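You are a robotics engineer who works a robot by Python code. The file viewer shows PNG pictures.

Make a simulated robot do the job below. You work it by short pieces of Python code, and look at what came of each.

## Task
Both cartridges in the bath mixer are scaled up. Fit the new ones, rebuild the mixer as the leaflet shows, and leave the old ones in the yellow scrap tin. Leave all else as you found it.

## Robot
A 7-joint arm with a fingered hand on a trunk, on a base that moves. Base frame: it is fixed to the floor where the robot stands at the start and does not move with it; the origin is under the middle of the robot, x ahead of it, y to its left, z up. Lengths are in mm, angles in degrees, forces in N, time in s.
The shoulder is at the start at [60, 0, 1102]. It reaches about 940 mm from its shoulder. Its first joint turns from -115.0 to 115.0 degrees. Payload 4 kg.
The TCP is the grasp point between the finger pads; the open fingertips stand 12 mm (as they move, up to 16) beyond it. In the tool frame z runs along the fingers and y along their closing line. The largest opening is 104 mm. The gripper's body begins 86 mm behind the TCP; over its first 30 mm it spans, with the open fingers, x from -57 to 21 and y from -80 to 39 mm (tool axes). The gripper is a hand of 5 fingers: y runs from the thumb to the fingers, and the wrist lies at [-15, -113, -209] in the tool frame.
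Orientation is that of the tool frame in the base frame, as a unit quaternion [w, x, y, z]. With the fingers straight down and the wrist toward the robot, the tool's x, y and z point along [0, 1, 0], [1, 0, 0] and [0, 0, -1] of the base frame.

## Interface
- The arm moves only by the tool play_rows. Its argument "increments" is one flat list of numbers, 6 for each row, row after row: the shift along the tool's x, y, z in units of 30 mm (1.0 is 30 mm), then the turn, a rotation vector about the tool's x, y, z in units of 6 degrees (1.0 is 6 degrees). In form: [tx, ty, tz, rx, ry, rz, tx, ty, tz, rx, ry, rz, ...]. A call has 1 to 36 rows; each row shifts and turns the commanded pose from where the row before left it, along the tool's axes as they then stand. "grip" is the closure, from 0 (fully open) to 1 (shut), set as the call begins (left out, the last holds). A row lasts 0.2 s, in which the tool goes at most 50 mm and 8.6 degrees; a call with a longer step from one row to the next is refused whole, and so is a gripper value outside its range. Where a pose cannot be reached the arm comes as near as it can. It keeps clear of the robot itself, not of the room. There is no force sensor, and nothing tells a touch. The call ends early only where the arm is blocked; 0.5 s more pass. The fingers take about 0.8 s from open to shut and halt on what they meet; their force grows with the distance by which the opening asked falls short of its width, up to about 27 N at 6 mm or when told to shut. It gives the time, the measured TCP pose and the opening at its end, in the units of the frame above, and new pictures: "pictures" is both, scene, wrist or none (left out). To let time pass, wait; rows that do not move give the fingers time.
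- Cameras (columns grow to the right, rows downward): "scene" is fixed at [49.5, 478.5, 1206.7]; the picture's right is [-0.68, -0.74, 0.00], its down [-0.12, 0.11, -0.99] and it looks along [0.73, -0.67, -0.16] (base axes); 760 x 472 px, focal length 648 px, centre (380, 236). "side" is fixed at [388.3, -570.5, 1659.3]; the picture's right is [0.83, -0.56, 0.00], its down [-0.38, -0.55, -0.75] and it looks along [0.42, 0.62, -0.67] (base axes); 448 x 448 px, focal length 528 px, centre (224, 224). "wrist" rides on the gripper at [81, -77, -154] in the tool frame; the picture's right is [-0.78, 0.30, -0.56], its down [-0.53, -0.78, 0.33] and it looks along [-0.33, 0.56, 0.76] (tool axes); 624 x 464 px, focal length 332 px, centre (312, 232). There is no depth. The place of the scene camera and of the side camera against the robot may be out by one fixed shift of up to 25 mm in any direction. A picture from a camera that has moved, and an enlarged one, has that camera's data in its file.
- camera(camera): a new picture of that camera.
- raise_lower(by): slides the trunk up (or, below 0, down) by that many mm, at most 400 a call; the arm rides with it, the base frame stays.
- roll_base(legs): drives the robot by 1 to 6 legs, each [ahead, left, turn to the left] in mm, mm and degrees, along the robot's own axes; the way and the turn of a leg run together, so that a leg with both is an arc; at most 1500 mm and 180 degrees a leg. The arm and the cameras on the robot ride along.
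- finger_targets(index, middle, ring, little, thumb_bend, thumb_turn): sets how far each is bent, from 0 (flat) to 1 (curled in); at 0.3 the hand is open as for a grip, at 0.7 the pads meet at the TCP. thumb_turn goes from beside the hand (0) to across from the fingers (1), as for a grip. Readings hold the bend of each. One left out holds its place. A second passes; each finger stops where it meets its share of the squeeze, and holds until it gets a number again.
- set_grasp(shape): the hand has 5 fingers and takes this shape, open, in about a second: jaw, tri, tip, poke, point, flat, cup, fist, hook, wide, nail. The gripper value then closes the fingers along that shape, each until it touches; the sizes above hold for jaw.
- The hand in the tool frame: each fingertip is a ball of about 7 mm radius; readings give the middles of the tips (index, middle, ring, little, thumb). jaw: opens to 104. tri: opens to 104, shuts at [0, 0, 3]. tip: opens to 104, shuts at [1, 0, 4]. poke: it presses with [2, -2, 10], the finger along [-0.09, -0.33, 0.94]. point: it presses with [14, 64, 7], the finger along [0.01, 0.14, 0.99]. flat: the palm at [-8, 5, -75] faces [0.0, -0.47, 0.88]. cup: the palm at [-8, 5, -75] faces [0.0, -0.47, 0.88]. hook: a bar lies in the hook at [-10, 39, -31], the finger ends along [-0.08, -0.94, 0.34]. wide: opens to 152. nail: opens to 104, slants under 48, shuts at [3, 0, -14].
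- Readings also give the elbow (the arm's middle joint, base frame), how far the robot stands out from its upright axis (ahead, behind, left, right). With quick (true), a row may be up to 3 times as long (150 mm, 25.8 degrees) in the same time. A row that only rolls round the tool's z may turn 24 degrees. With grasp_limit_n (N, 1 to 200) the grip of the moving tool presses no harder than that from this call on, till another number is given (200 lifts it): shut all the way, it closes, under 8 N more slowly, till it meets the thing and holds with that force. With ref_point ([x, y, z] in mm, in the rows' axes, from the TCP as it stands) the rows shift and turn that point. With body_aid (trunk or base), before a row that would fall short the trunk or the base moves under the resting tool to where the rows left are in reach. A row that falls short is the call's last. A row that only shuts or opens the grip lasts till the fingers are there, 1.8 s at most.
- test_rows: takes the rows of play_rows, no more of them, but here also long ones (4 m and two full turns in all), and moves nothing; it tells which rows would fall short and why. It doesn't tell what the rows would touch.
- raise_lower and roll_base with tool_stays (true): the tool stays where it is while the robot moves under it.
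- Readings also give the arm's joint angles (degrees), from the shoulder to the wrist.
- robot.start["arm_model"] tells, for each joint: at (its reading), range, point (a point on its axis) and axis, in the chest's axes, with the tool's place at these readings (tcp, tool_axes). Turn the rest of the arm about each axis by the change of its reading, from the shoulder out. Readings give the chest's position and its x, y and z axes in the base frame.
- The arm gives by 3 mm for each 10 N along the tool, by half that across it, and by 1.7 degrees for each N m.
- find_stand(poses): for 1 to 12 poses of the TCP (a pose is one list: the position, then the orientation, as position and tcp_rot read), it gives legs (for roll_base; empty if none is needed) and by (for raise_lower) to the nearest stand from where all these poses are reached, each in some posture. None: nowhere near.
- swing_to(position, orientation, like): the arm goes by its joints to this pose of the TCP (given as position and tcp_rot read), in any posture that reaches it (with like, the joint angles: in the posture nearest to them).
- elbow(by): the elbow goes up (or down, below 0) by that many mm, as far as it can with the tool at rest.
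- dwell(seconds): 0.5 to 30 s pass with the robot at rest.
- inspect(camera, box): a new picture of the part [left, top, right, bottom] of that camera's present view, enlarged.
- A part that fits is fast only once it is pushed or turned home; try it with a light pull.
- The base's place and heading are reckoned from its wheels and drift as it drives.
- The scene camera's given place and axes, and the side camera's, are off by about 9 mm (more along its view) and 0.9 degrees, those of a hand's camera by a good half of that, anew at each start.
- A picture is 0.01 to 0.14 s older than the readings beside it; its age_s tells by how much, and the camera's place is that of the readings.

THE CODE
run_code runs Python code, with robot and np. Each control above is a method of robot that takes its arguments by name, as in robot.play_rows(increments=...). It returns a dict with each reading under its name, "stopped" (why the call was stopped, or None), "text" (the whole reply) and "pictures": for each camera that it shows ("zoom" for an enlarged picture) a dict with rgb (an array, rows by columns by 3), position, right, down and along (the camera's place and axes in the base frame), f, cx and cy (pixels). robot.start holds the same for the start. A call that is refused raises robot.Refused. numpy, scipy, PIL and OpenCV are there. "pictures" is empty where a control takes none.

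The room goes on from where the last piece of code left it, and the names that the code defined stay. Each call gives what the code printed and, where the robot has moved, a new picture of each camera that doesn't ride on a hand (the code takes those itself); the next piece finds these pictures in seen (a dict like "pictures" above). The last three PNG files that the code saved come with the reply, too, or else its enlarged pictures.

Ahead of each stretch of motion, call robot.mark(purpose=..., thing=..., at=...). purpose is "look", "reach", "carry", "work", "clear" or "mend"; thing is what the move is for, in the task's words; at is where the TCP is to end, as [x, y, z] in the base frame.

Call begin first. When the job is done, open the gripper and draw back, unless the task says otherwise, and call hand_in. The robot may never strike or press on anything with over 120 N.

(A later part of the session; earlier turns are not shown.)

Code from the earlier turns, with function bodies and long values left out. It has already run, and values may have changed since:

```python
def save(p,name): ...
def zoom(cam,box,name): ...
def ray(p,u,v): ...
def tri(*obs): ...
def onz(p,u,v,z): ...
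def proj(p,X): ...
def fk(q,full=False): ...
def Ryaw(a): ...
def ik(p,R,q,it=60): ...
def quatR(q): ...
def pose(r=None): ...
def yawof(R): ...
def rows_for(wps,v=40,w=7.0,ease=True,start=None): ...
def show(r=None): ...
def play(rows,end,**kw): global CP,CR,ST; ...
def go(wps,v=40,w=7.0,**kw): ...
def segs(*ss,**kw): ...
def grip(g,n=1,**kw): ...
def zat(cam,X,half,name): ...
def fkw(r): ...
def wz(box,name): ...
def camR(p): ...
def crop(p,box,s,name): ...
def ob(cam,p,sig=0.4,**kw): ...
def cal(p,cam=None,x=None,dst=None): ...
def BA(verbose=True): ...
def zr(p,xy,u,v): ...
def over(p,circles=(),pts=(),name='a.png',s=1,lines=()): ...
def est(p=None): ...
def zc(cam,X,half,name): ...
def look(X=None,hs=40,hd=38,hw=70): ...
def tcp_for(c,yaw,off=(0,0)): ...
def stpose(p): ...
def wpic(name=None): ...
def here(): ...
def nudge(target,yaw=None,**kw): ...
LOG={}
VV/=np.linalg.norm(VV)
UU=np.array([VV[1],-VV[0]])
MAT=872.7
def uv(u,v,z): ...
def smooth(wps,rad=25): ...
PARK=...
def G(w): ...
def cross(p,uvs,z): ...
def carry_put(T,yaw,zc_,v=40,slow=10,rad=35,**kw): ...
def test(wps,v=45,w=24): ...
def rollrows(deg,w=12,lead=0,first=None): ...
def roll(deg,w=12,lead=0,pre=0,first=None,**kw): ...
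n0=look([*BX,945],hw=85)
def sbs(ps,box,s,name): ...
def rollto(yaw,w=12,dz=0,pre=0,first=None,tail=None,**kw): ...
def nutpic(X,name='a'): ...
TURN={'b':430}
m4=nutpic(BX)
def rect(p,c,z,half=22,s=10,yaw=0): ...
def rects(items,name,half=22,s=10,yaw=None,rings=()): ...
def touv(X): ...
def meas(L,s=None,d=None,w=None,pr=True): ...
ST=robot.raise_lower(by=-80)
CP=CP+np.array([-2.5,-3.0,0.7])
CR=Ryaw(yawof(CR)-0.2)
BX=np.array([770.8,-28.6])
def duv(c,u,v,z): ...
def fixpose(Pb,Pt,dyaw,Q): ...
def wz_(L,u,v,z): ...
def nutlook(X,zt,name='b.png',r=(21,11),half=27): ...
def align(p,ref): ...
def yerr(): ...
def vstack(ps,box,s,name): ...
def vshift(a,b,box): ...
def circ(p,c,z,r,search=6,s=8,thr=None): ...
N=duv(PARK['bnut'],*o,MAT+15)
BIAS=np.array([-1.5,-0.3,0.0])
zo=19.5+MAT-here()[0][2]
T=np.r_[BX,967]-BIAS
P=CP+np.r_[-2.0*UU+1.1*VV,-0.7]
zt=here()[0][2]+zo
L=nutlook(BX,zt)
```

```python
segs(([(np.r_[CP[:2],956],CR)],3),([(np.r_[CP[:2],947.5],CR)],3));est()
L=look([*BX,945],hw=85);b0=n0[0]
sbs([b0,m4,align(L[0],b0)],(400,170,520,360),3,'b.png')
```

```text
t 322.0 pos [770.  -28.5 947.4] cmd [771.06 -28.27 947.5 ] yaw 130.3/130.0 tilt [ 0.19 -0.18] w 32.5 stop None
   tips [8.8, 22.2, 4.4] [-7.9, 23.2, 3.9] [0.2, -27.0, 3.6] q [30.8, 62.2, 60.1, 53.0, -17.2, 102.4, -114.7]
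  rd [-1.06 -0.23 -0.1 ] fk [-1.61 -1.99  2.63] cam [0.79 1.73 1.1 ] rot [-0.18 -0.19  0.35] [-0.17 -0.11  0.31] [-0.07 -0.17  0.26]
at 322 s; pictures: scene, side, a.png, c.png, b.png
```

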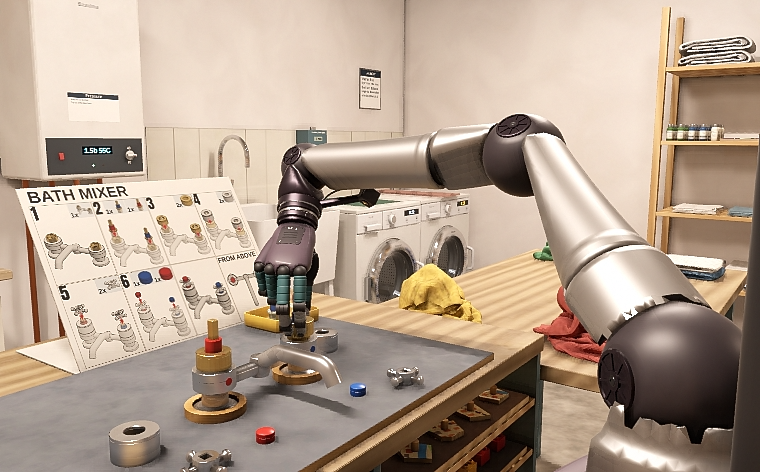

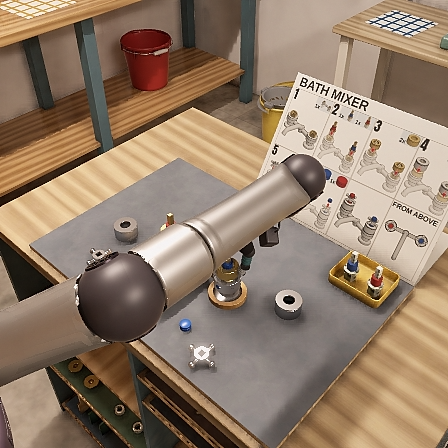

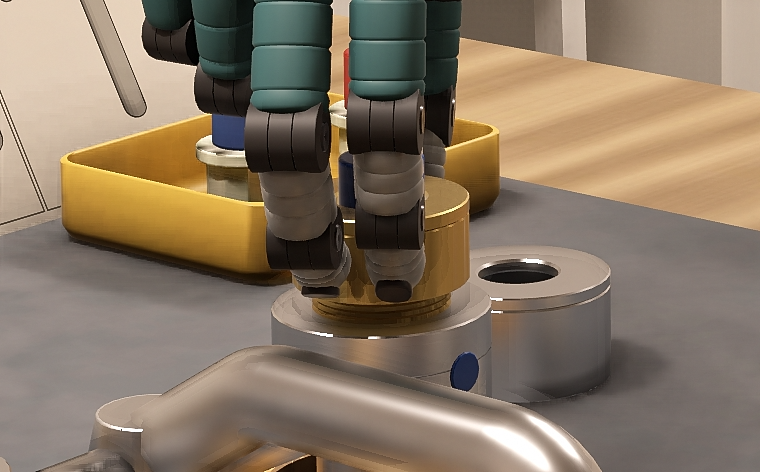

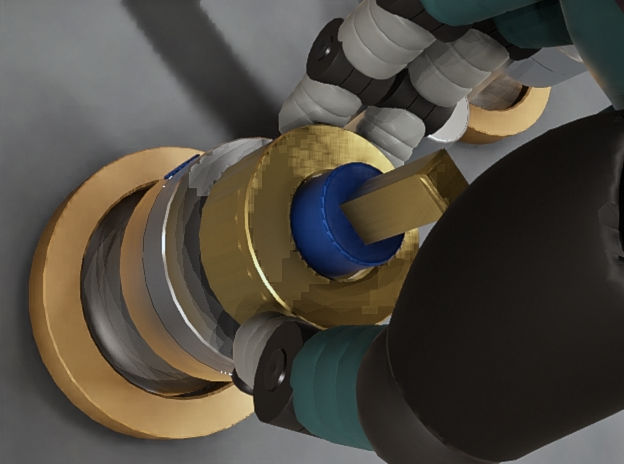

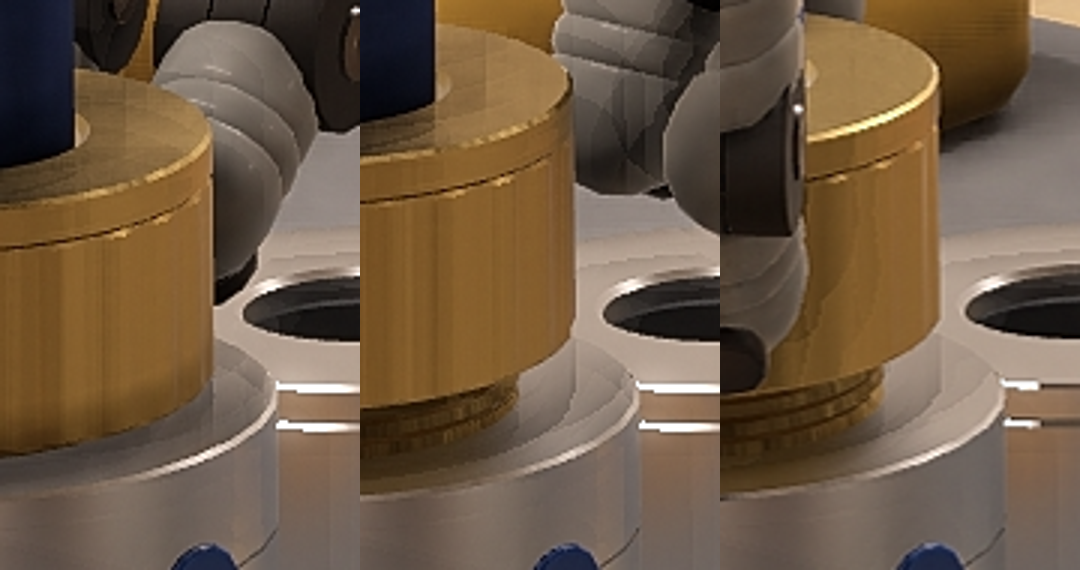

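```python
bs=[align(L[0],b0)]
robot.mark(purpose='work',thing='blue side nut',at=list(CP))
rollto(-100,12,first=[.25,.5,.75]);est();TURN['b2']=230
bs.append(align(nutpic(BX),b0))
sbs([b0]+bs,(400,170,520,360),3,'b.png')
print(robot.test_rows(increments=[float(x) for row in rollrows(240,20) for x in row])['text'])
```

```text
t 327.0 pos [771.3 -28.7 947.8] cmd [771.06 -28.27 947.5 ] yaw -99.6/-100.0 tilt [-0.01 -0.11] w 33.7 stop None
   tips [8.7, 22.5, 3.7] [-9.0, 22.4, 4.1] [1.2, -25.7, 3.2] q [-29.8, 41.2, -29.1, 75.1, -17.4, 78.3, 110.1]
  rd [ 0.24 -0.43  0.3 ] fk [-0.39 -0.72  0.65] cam [-1.79  0.27  0.02] rot [-0.11  0.01  0.36] [-0.18  0.    0.46] [-0.28  0.01  0.38]
every row is in reach
fingertips at the last pose, as now bent (base frame): [[746.0, -20.0, 943.0], [758.0, -7.0, 943.0], [790.0, -12.0, 1013.0], [798.0, -4.0, 1017.0], [789.0, -46.0, 944.0]]
at 327 s; pictures: scene, side, a.png, b.png
```

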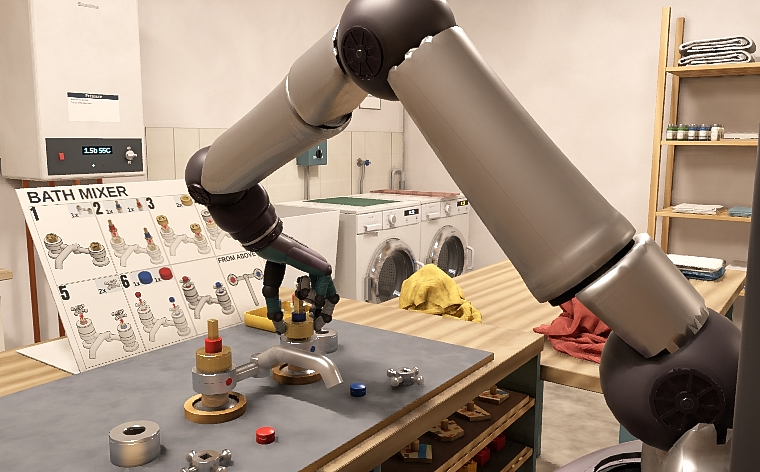

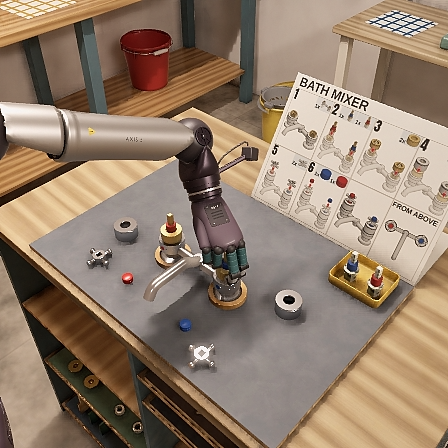

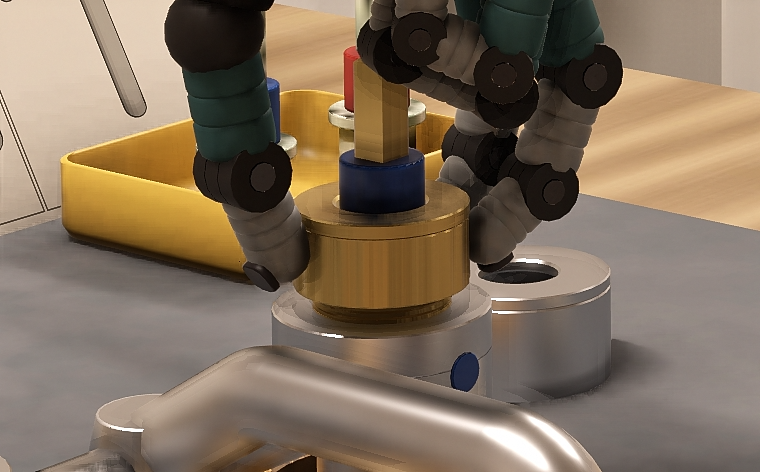

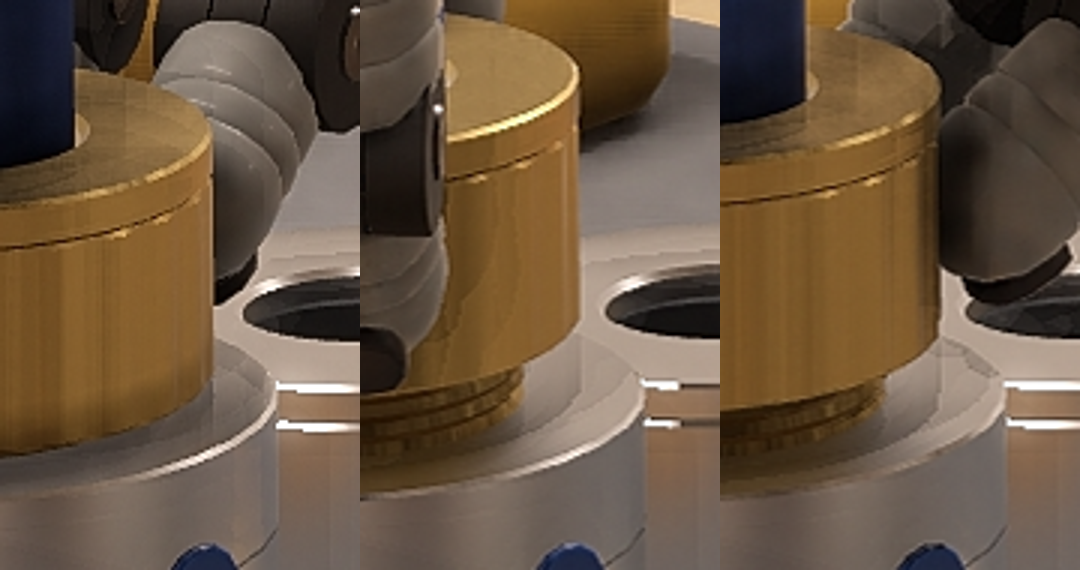

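```python
for k in range(3):
    rollto(140,20,pre=1,dz=-0.8,grip=G(60))
    rollto(-100,14,pre=1,grip=1.0,grasp_limit_n=20);TURN['b2']+=240
    bs.append(align(nutpic(BX),b0))
est();print(ST['elbow'])
sbs([b0]+bs[2:],(400,170,500,360),3,'b.png')
print('nut groove',vshift(b0,bs[-1],(385,243,440,260)),'body',vshift(b0,bs[-1],(345,328,400,343)))
```

```text
t 331.5 pos [769.9 -28.8 946.9] cmd [771.06 -28.27 946.7 ] yaw 140.2/140.0 tilt [0.16 0.2 ] w 59.8 stop None
   tips [8.2, 37.3, 3.7] [-8.9, 37.2, 3.4] [-0.3, -38.2, 3.3] q [26.1, 61.5, 53.5, 49.5, -15.4, 107.4, -125.1]
t 336.8 pos [770.3 -30.1 946.6] cmd [771.06 -28.27 946.7 ] yaw -99.9/-100.0 tilt [ 0.2  -0.36] w 31.5 stop None
   tips [8.7, 22.3, 4.0] [-8.5, 23.1, 3.3] [1.4, -26.2, 2.8] q [-32.0, 42.2, -33.0, 75.4, -14.9, 77.4, 108.9]
t 341.3 pos [769.5 -29.  945. ] cmd [771.06 -28.27 945.9 ] yaw 140.3/140.0 tilt [0. 0.] w 61.3 stop None
   tips [9.7, 37.8, 4.1] [-7.9, 36.8, 4.2] [-0.1, -37.8, 3.3] q [25.8, 61.1, 51.9, 50.0, -14.4, 106.9, -125.9]
t 346.6 pos [771.3 -31.  944.9] cmd [771.06 -28.27 945.9 ] yaw -99.9/-100.0 tilt [ 0.22 -0.13] w 30.5 stop None
   tips [8.3, 21.9, 4.9] [-8.2, 22.6, 4.5] [0.0, -26.0, 3.5] q [-33.0, 42.4, -34.9, 75.7, -13.5, 77.1, 108.0]
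t 351.2 pos [769.8 -29.4 946.2] cmd [771.06 -28.27 945.1 ] yaw 140.4/140.0 tilt [ 0.15 -0.05] w 59.1 stop None
   tips [8.6, 37.2, 3.7] [-8.9, 37.4, 3.5] [0.0, -38.0, 3.3] q [25.3, 60.9, 50.9, 49.6, -13.9, 107.0, -126.5]
t 356.6 pos [771.  -29.2 944.8] cmd [771.06 -28.27 945.1 ] yaw -99.9/-100.0 tilt [ 0.43 -0.38] w 30.7 stop None
   tips [8.7, 22.3, 4.3] [-9.1, 23.0, 3.7] [-0.2, -25.3, 3.6] q [-33.5, 42.9, -35.6, 75.5, -13.1, 76.9, 107.8]
  rd [-0.06 -0.93 -0.3 ] fk [ 0.13 -0.51 -0.86] cam [-1.49  0.43 -1.15] rot [-0.38 -0.43  0.13] [-0.31 -0.35  0.29] [-0.3  -0.23  0.24]
[445.1, 105.1, 1275.8]
nut groove (np.float64(-2.125), 0.91) body (np.float64(-0.125), 0.81)
at 357 s; pictures: scene, side, a.png, b.png
```

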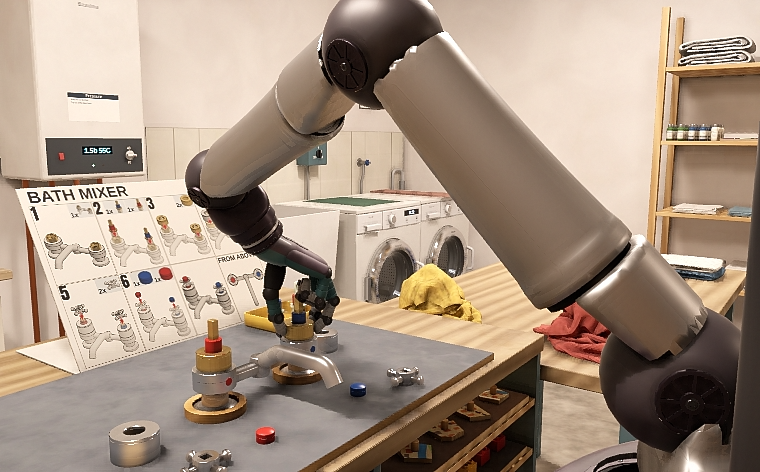

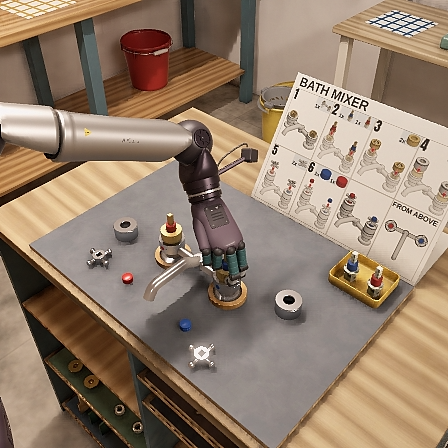

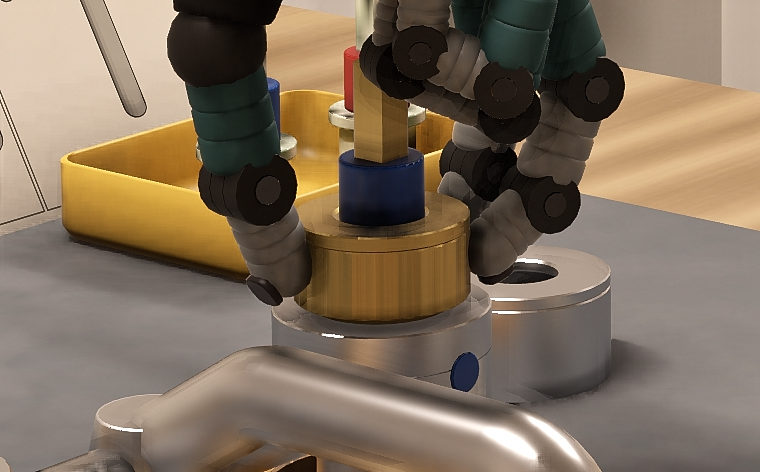

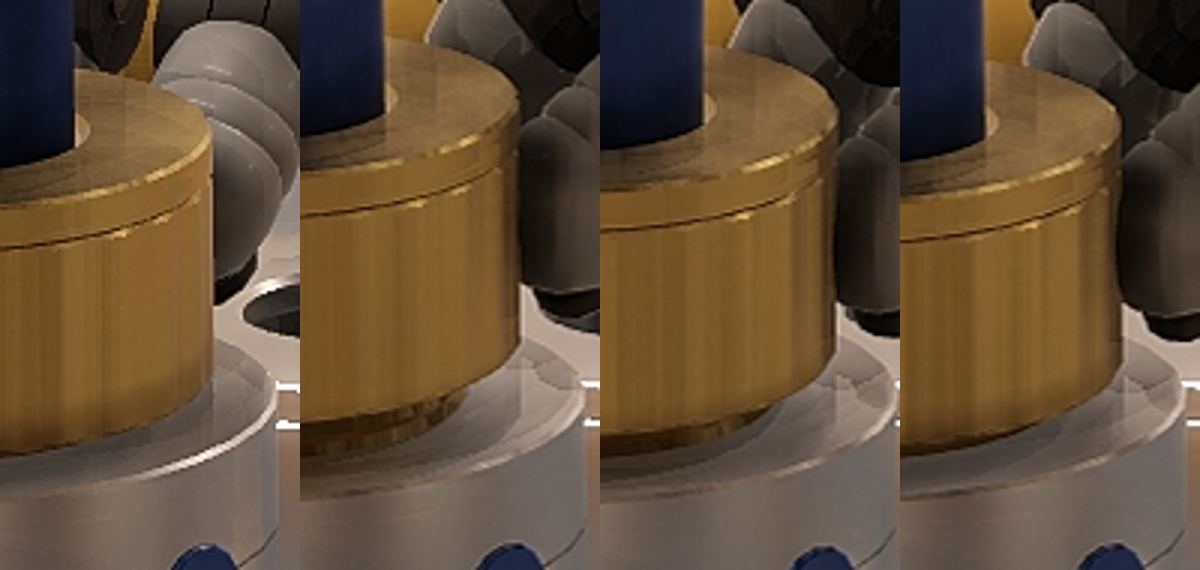

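```python
rollto(140,20,pre=1,dz=-0.5,grip=G(60))
rows=[np.zeros(6)]+[np.array([0,0,0,0,0,x/6]) for x in [7,14,14,14,14,14,14,14,14,12,10,8,7,6,5,4,4]]
deg=sum(r[5] for r in rows)*6
play(rows,(CP,Ryaw(140-deg)),grip=1.0,grasp_limit_n=200);TURN['b2']+=deg;print(deg,yerr())
bs.append(align(nutpic(BX),b0))
print('nut groove',vshift(b0,bs[-1],(405,243,445,258)),'body',vshift(b0,bs[-1],(385,328,440,343)))
sbs([b0,bs[-1]],(380,170,510,360),3,'b.png')
```

```text
t 361.1 pos [768.9 -27.8 942.5] cmd [771.06 -28.27 944.6 ] yaw 140.4/140.0 tilt [0.1  0.05] w 60.8 stop None
   tips [8.9, 36.9, 4.5] [-9.6, 38.0, 3.5] [-0.3, -38.4, 3.3] q [25.2, 60.5, 50.3, 50.1, -13.3, 106.6, -126.6]
t 366.2 pos [770.8 -28.5 942.9] cmd [771.06 -28.27 944.6 ] yaw -34.3/-35.0 tilt [ 0.21 -0.15] w 28.6 stop None
   tips [9.8, 21.4, 3.5] [-9.0, 22.5, 4.2] [-1.5, -25.7, 3.5] q [-32.3, 24.8, -32.4, 101.7, -20.9, 28.9, 56.0]
175.00000000000003 [-0.12 -0.22  0.66]
nut groove (np.float64(1.75), 0.5) body (np.float64(-2.25), 0.44)
at 366 s; pictures: scene, side, a.png, b.png
```

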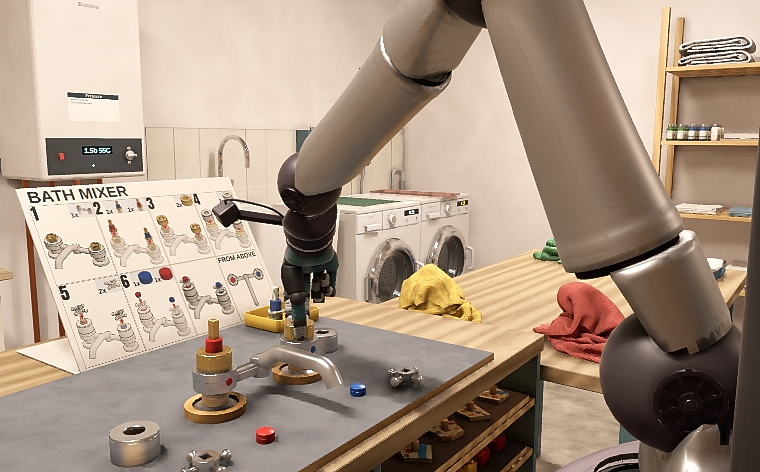

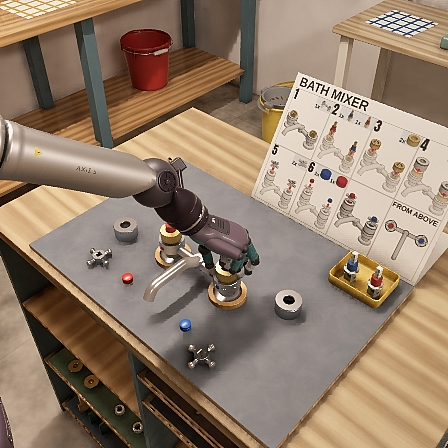

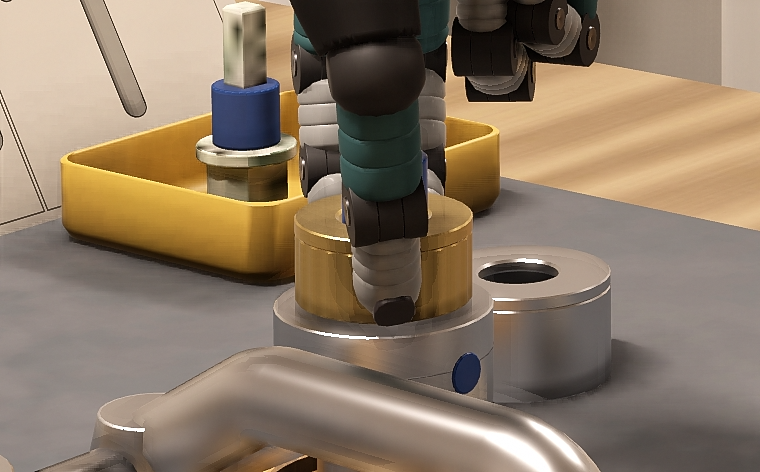

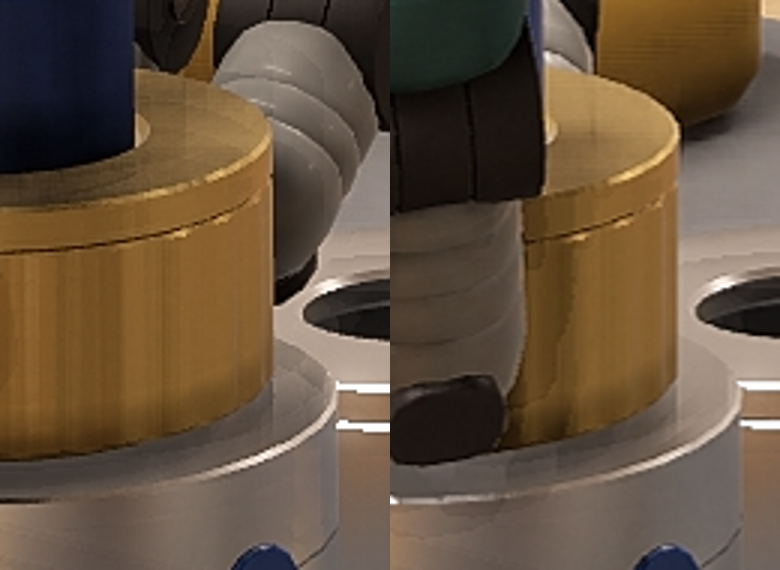

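```python
rollto(-65,5);TURN['b2']+=30;print(yerr())
bs.append(align(nutpic(BX),b0))
sbs([b0,bs[-1]],(300,170,510,400),2,'b.png')
```

```text
t 367.9 pos [769.9 -30.2 943.5] cmd [771.06 -28.27 944.6 ] yaw -63.7/-65.0 tilt [ 0.39 -0.14] w 28.8 stop None
   tips [8.9, 21.0, 4.0] [-9.0, 22.5, 4.2] [-1.8, -25.7, 2.5] q [-41.0, 33.7, -41.3, 92.7, -17.9, 48.5, 81.6]
[-0.15 -0.42  1.44]
at 368 s; pictures: scene, side, a.png, b.png
```

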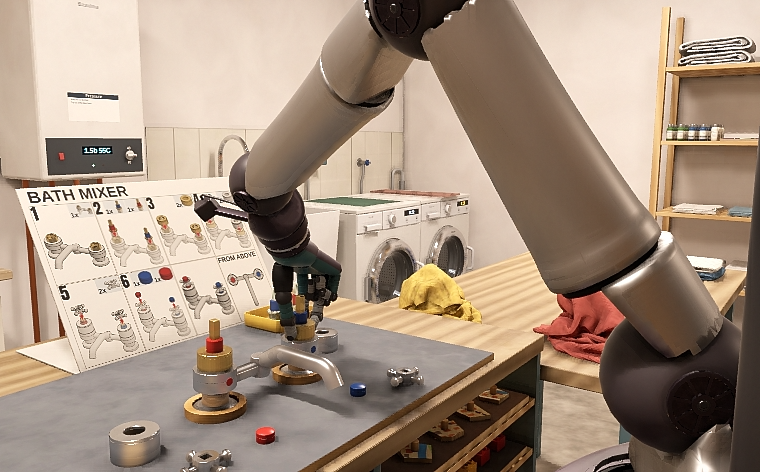

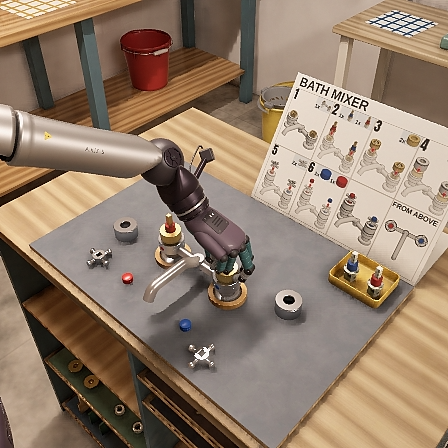

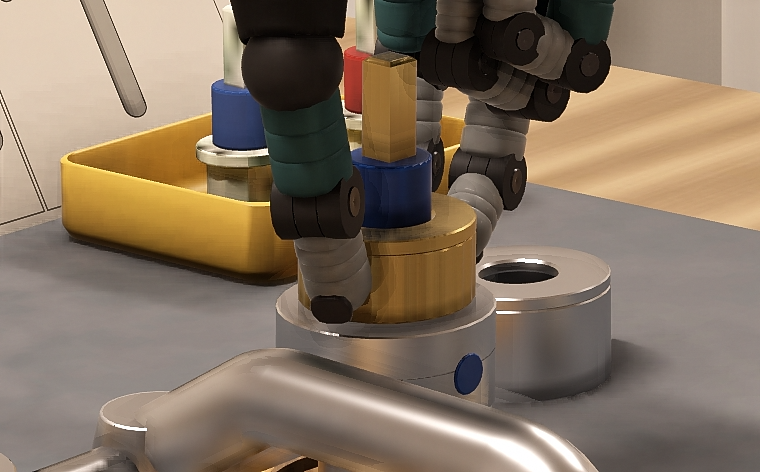

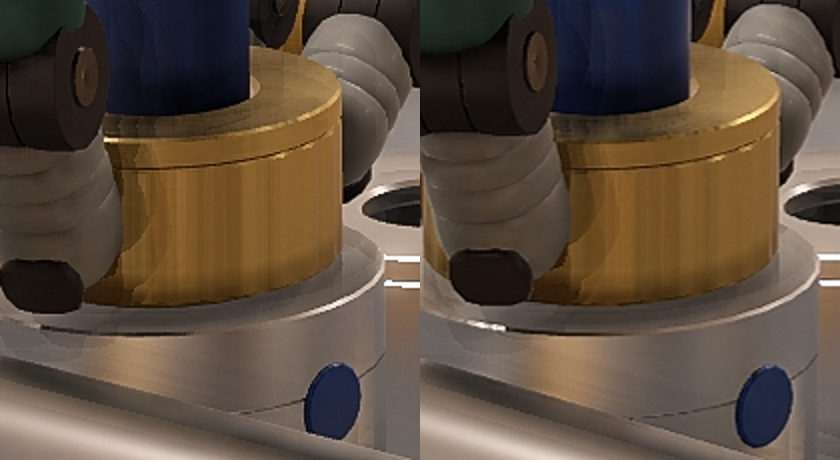

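```python
robot.mark(purpose='clear',thing='blue side nut',at=list(CP+[0,0,70]))
grip(G(62));print(yerr())
bf=align(nutpic(BX),b0)
print('nut groove',vshift(b0,bf,(385,243,440,260)),'body',vshift(b0,bf,(345,328,400,343)))
sbs([b0,bf],(260,40,510,420),2,'b.png')
ps=zc('side',PARK['bshroud']+[0,0,20],37,'c');Lf=LOG['bs_free'][2]
o1=circ(ps,PARK['bshroud'],MAT+28,24.5);o2=circ(Lf[2],PARK['bshroud'],MAT+28,24.5);print(o1,o2)
rects([(ps,PARK['bshroud'],MAT+28),(Lf[2],PARK['bshroud'],MAT+28)],'c.png',half=31,s=7,rings=[25,11.5])
```

```text
t 369.5 pos [768.2 -28.7 942.8] cmd [771.06 -28.27 944.6 ] yaw -64.3/-65.0 tilt [0. 0.] w 61.4 stop None
   tips [8.8, 37.4, 4.2] [-9.4, 37.8, 3.8] [-0.9, -38.9, 3.0] q [-41.0, 33.9, -41.3, 92.1, -17.6, 49.6, 81.8]
[-0.1  -0.07  0.69]
nut groove (np.float64(0.75), 0.91) body (np.float64(-0.25), 0.27)
[-2.   -3.25] [ 0.   -3.75]
at 370 s; pictures: scene, side, a.png, b.png, c.png
```

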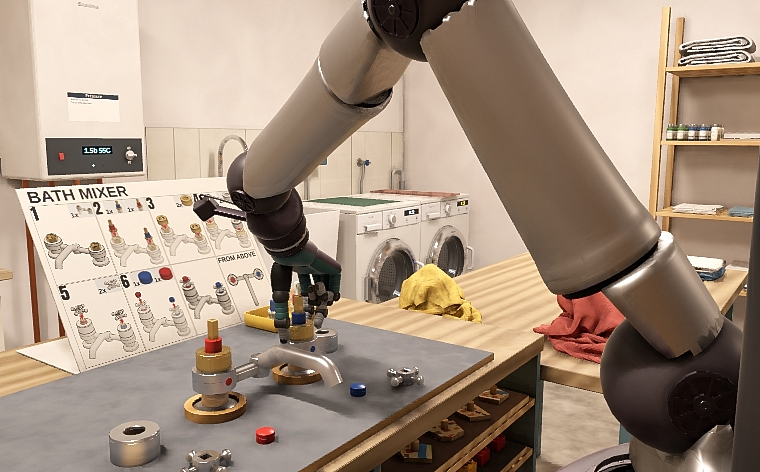

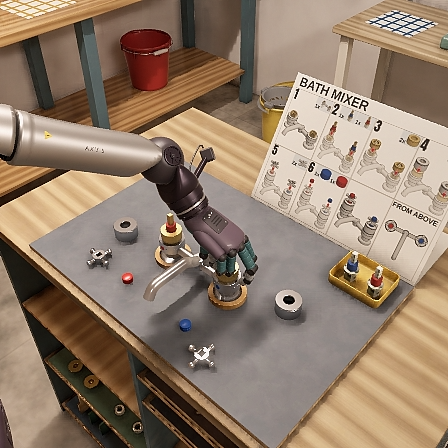

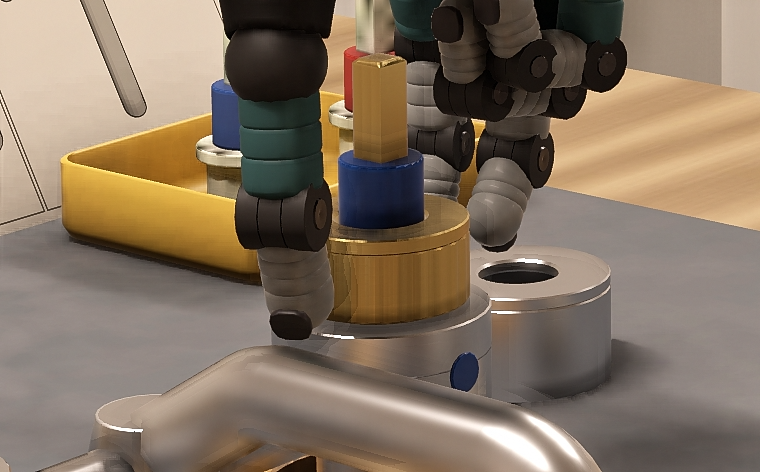

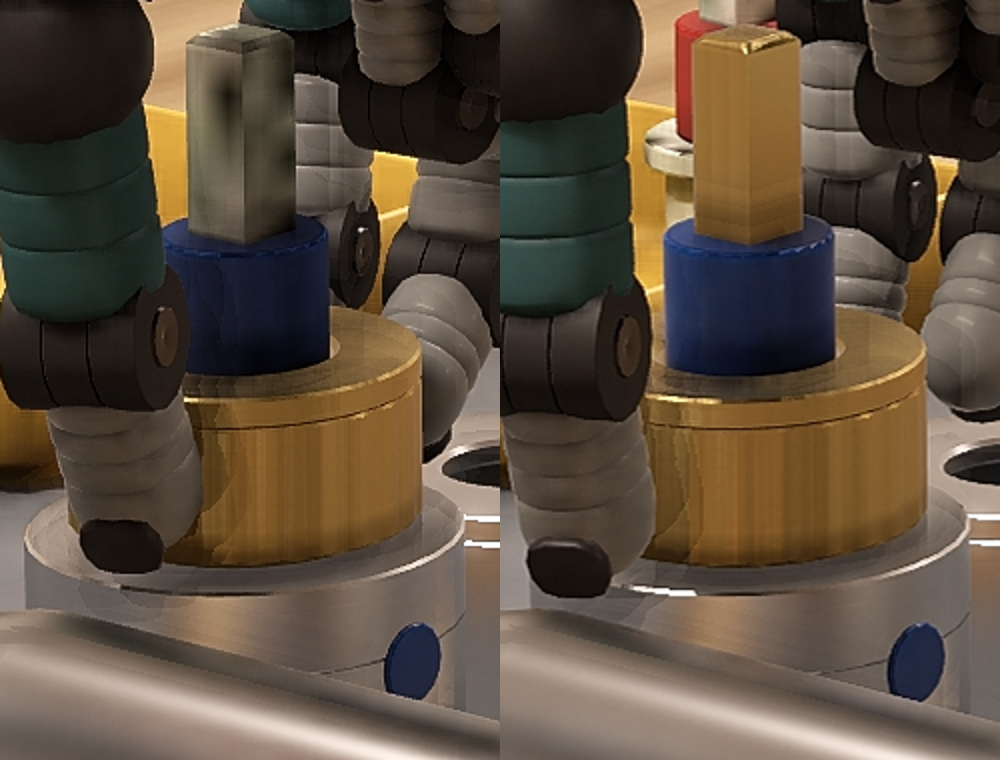

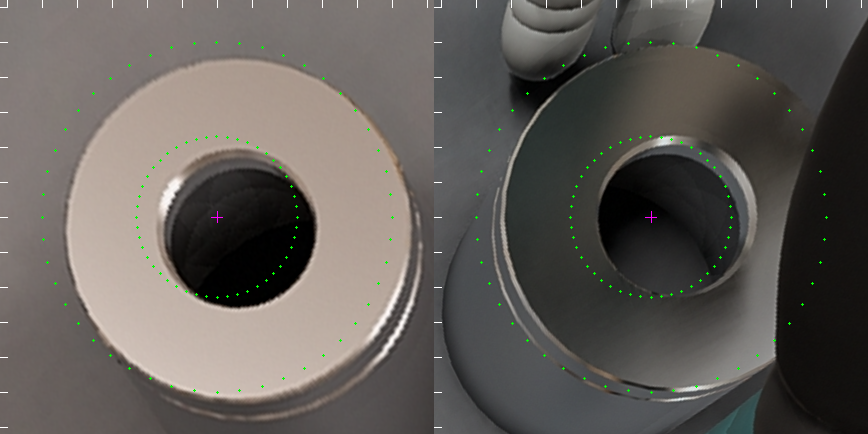

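```python
N=duv(PARK['bshroud'],-0.8,-3.5,MAT+19)
BIAS=np.array([-1.3,-0.7,-0.3])
g=tcp_for(N,10,(0,-0.3))
robot.mark(purpose='reach',thing='blue side shroud',at=list(g))
segs(([(np.r_[CP[:2],1010],-65)],30),([(np.r_[CP[:2]+[25,-32],1018],-40),(np.r_[g[:2]-BIAS[:2],990],-3),(g-BIAS+[0,0,30],10)],40,8.5),([(g-BIAS,10)],15),grip=G(68));est()
L=look(N,hw=85);o=circ(L[2],N,MAT+28,24.5);t,R=here();print(o,'in tool',R.T@(duv(N,*o,MAT)-t))
```

```text
t 373.6 pos [ 844.2 -120.9  891.6] cmd [ 844.56 -122.47  892.  ] yaw 10.3/10.0 tilt [-0.1   0.23] w 66.4 stop None
   tips [8.4, 40.4, 4.1] [-9.5, 41.0, 3.3] [0.7, -41.9, 2.9] q [24.3, 38.4, 13.4, 86.1, 18.9, 23.8, -41.7]
  rd [-0.36  1.57 -0.4 ] fk [-0.48  1.63  1.89] cam [0.3  0.25 0.32] rot [0.24 0.1  0.3 ] [0.16 0.05 0.37] [0.09 0.04 0.21]
[0.5  0.25] in tool [-1.41 -1.23 19.9 ]
at 374 s; pictures: scene, side, a.png, b.png, c.png
```

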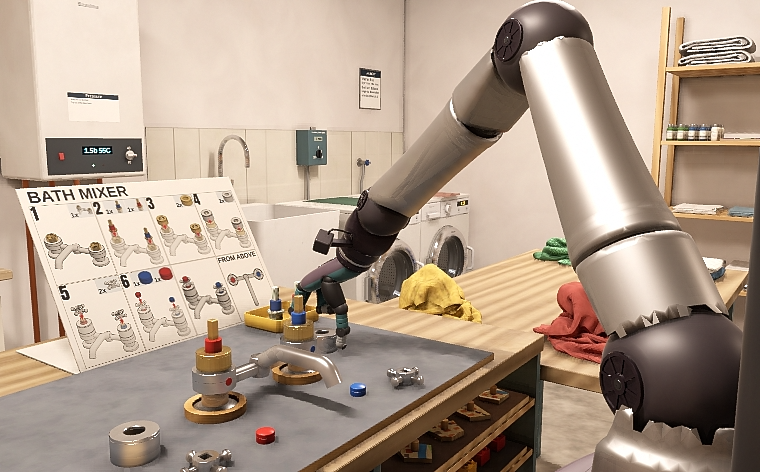

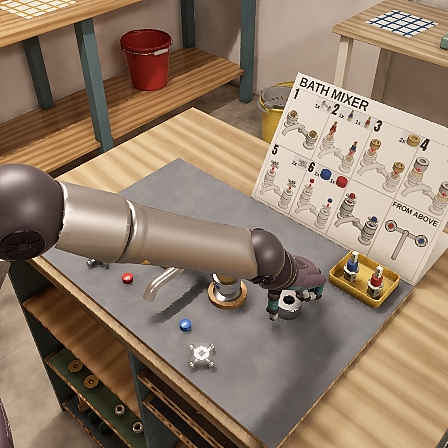

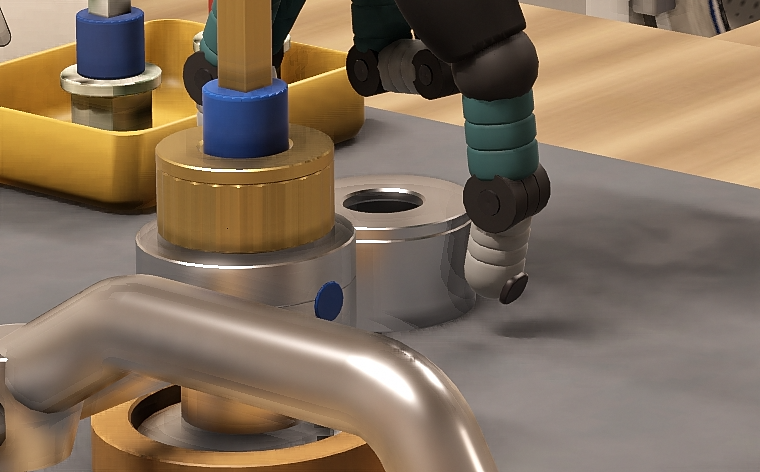

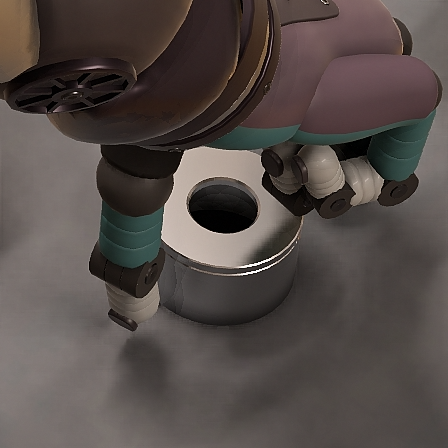

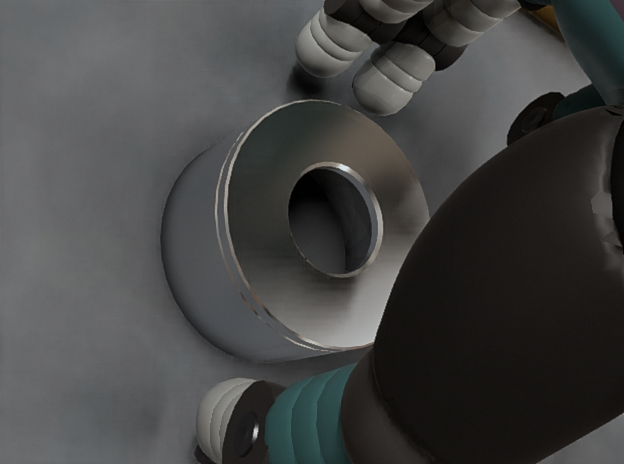

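```python
go([(CP+CR@np.array([-1.0,-0.8,0.5]),CR)],grip=G(58))
grip(1.0,grasp_limit_n=10);est();zo=MAT+28-here()[0][2];print(zo)
T=np.r_[BX,973]-np.array([-1.3,0.3,0])
robot.mark(purpose='carry',thing='blue side shroud',at=[*BX,947])
segs((smooth([(CP+[0,0,20],10),(np.r_[CP[:2],1024],10),(np.r_[T[:2],1024],13),(np.r_[T[:2],1002],13)],22),36,8.4));est()
def shlook(X,zo,r=24.5):
    zt=here()[0][2]+zo;L=look([*X,zt-20],hw=95)
    rects([(L[2],X,zt),(L[1],X,zt),(L[0],X,zt)],'b.png',half=30,s=7,rings=[25,11.5])
    print('zt',zt,'top w',circ(L[2],X,zt,r),'side',circ(L[1],X,zt,r),'nut w',circ(L[2],X,948.8,20.8),'side',circ(L[1],X,948.8,20.8),'body w',circ(L[2],X,927.5,25.7),'side',circ(L[1],X,927.5,25.7));return L
L=shlook(BX,zo)
```

```text
t 374.4 pos [ 842.4 -123.2  891.7] cmd [ 843.95 -123.59  891.5 ] yaw 10.3/10.0 tilt [-0.1   0.23] w 56.5 stop None
   tips [8.5, 36.3, 4.7] [-9.1, 35.6, 3.6] [0.9, -35.7, 2.9] q [24.6, 38.4, 13.5, 86.2, 19.0, 23.7, -41.9]
t 375.7 pos [ 842.4 -123.3  891.5] cmd [ 843.95 -123.59  891.5 ] yaw 10.3/10.0 tilt [-0.1   0.23] w 43.5 stop None
   tips [8.1, 29.4, 4.1] [-8.9, 29.1, 4.5] [0.0, -29.6, 3.0] q [24.6, 38.4, 13.5, 86.2, 19.0, 23.7, -41.9]
  rd [-1.55  0.29  0.  ] fk [-0.48  0.69  2.  ] cam [-0.01  0.17  0.49] rot [0.24 0.1  0.3 ] [0.16 0.01 0.23] [0.17 0.13 0.4 ]
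8.37104215097122
t 378.0 pos [ 770.9  -28.  1001.1] cmd [ 772.1  -28.9 1002. ] yaw 13.2/13.0 tilt [ 0.09 -0.07] w 41.6 stop None
   tips [8.5, 27.5, 4.5] [-8.3, 27.8, 3.9] [0.0, -29.6, 3.0] q [16.0, 16.8, 12.1, 98.3, 15.4, 30.7, -29.5]
  rd [-1.2  0.9 -0.9] fk [-2.4   1.58 -0.84] cam [-1.68  0.06 -0.72] rot [-0.07 -0.09  0.24] [ 0.12 -0.05  0.18] [ 0.02 -0.18  0.11]
Traceback (most recent call last):
  File "code102", line 11, in <module>
    L=shlook(BX,zo)
  File "code102", line 9, in shlook
    rects([(L[2],X,zt),(L[1],X,zt),(L[0],X,zt)],'b.png',half=30,s=7,rings=[25,11.5])
    ~~~~~^^^^^^^^^^^^^^^^^^^^^^^^^^^^^^^^^^^^^^^^^^^^^^^^^^^^^^^^^^^^^^^^^^^^^^^^^^^
  File "code41", line 15, in rects
    x=int(n/2+k*s);im[x,:8]=255;im[:8,x]=255
                   ~~^^^^^^
IndexError: index 420 is out of bounds for axis 0 with size 420
at 378 s; pictures: scene, side, a.png, b.png, c.png
```

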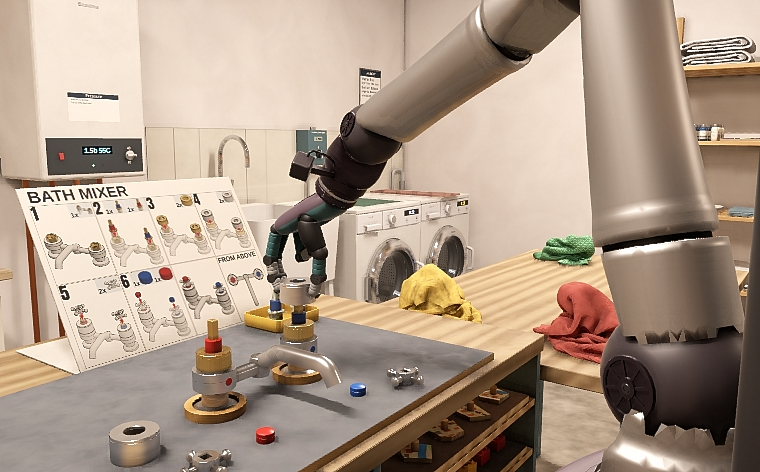

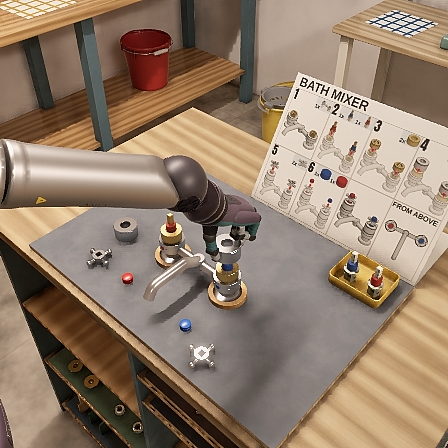

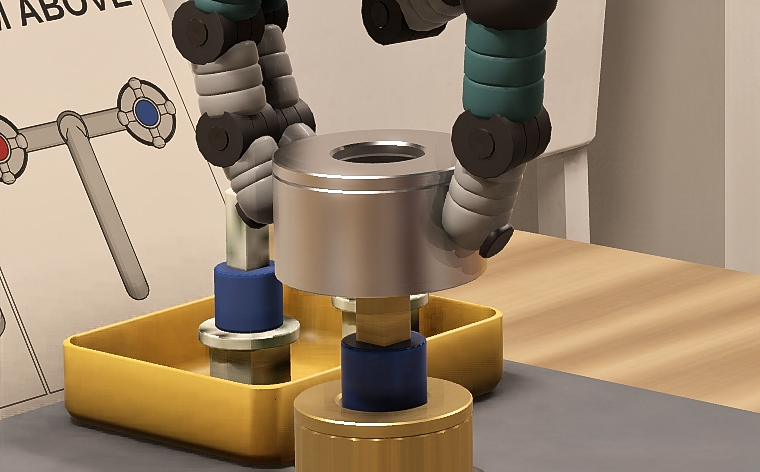

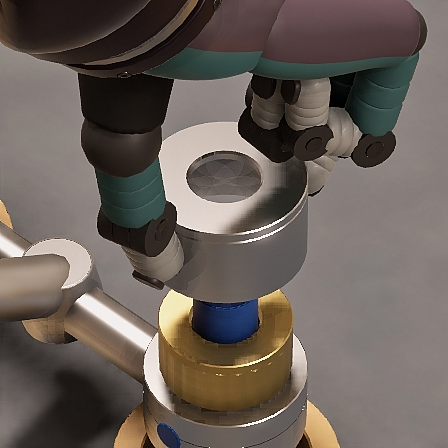

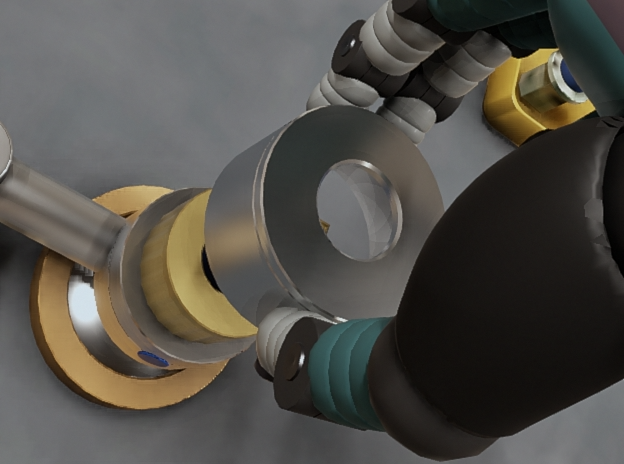

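```python
def shlook(X,zo,r=24.5):
    zt=here()[0][2]+zo;L=look([*X,zt-20],hw=95)
    print('zt',zt,'top w',circ(L[2],X,zt,r),'side',circ(L[1],X,zt,r),'nut w',circ(L[2],X,948.8,20.8),'side',circ(L[1],X,948.8,20.8),'body w',circ(L[2],X,927.5,25.7),'side',circ(L[1],X,927.5,25.7));return L
P=CP+np.array([-0.5,-0.6,0]);P[2]=972.5
go([(P,CR)],v=10);est()
L=shlook(BX,zo)
```

```text
t 379.3 pos [771.  -30.1 972.1] cmd [771.6 -29.5 972.5] yaw 13.1/13.0 tilt [0. 0.] w 41.5 stop None
   tips [8.5, 27.5, 4.5] [-8.3, 27.8, 3.9] [0.0, -29.6, 3.0] q [16.8, 19.1, 12.9, 100.6, 16.6, 26.2, -31.8]
  rd [-0.6 -0.6 -0.4] fk [-1.28  0.13  0.17] cam [-2.64 -0.03 -0.71] rot [0.   0.   0.07] [ 0.01 -0.17  0.19] [ 0.07 -0.04  0.11]
zt 980.5573815350698 top w [ 0.   -1.25] side [-0.25 -0.5 ] nut w [-0.75  1.  ] side [-1.5 -1. ] body w [0. 0.] side [0.25 0.75]
at 379 s; pictures: scene, side, a.png, b.png, c.png
```

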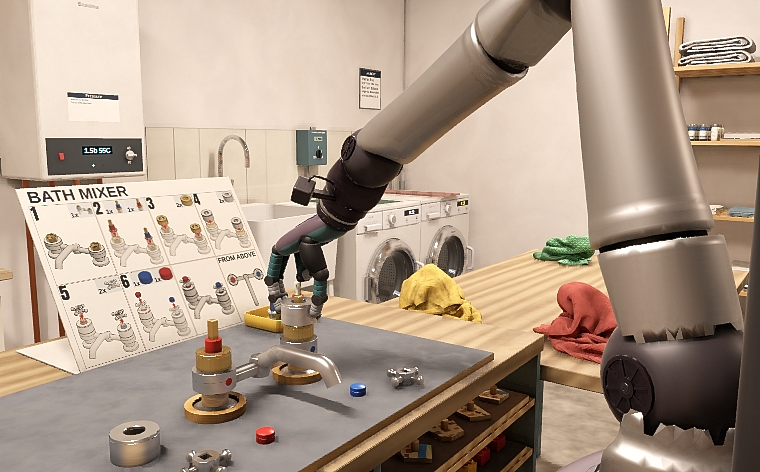

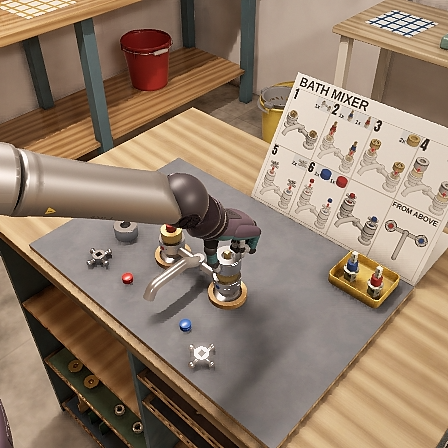

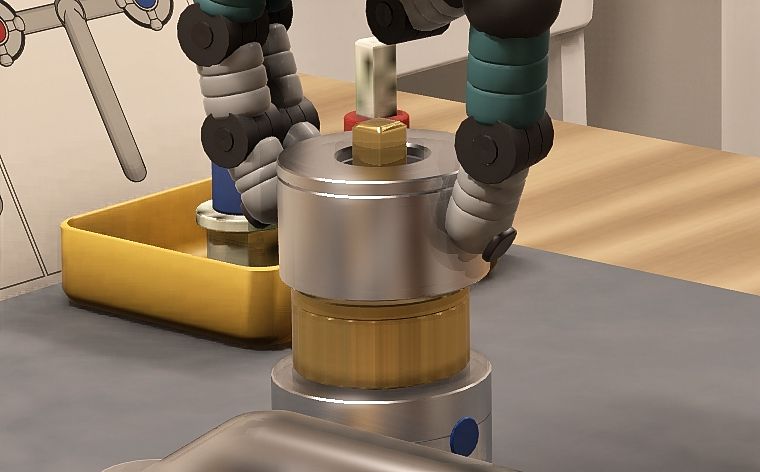

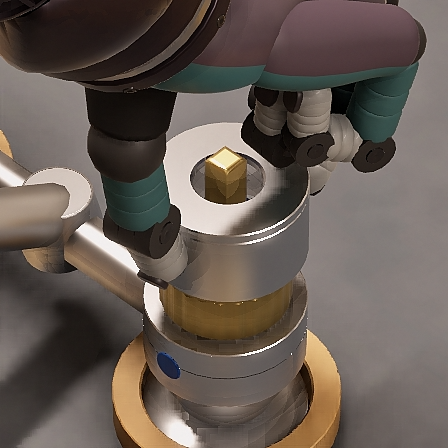

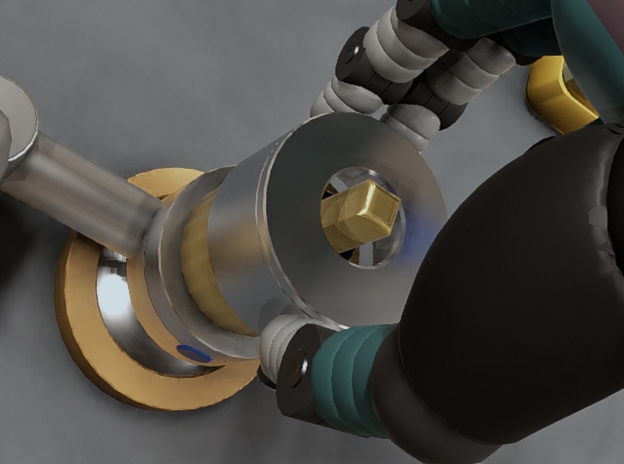

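```python
def zerr():return here()[0][2]-CP[2]
P=CP+np.r_[0.2*UU+1.1*VV,0]
segs(([(P-[0,0,1],CR)],3),([(np.r_[P[:2],963],CR)],4));e=zerr();print('zerr',e)
if e<1.8:
    robot.mark(purpose='work',thing='blue side shroud',at=[*BX,947])
    go([(np.r_[P[:2],945.2],CR)],v=4);print('zerr',zerr())
L=look([*BX,950],hw=85)
```

```text
t 380.6 pos [770.4 -28.8 961.7] cmd [771.55 -28.38 963.  ] yaw 13.1/13.0 tilt [0. 0.] w 41.1 stop None
   tips [8.5, 27.5, 4.5] [-8.3, 27.8, 3.9] [0.0, -29.6, 3.0] q [16.8, 20.0, 13.2, 101.2, 16.8, 24.8, -32.1]
zerr -0.7553562815464829
t 381.9 pos [771.6 -28.7 947.6] cmd [771.55 -28.38 945.2 ] yaw 13.2/13.0 tilt [ 0.25 -0.05] w 41.2 stop None
   tips [8.5, 27.5, 4.5] [-8.3, 27.8, 3.9] [-0.7, -27.9, 2.9] q [17.3, 21.5, 13.9, 102.2, 17.4, 22.3, -33.3]
zerr 2.435533784023619
at 382 s; pictures: scene, side, a.png, b.png, c.png
```

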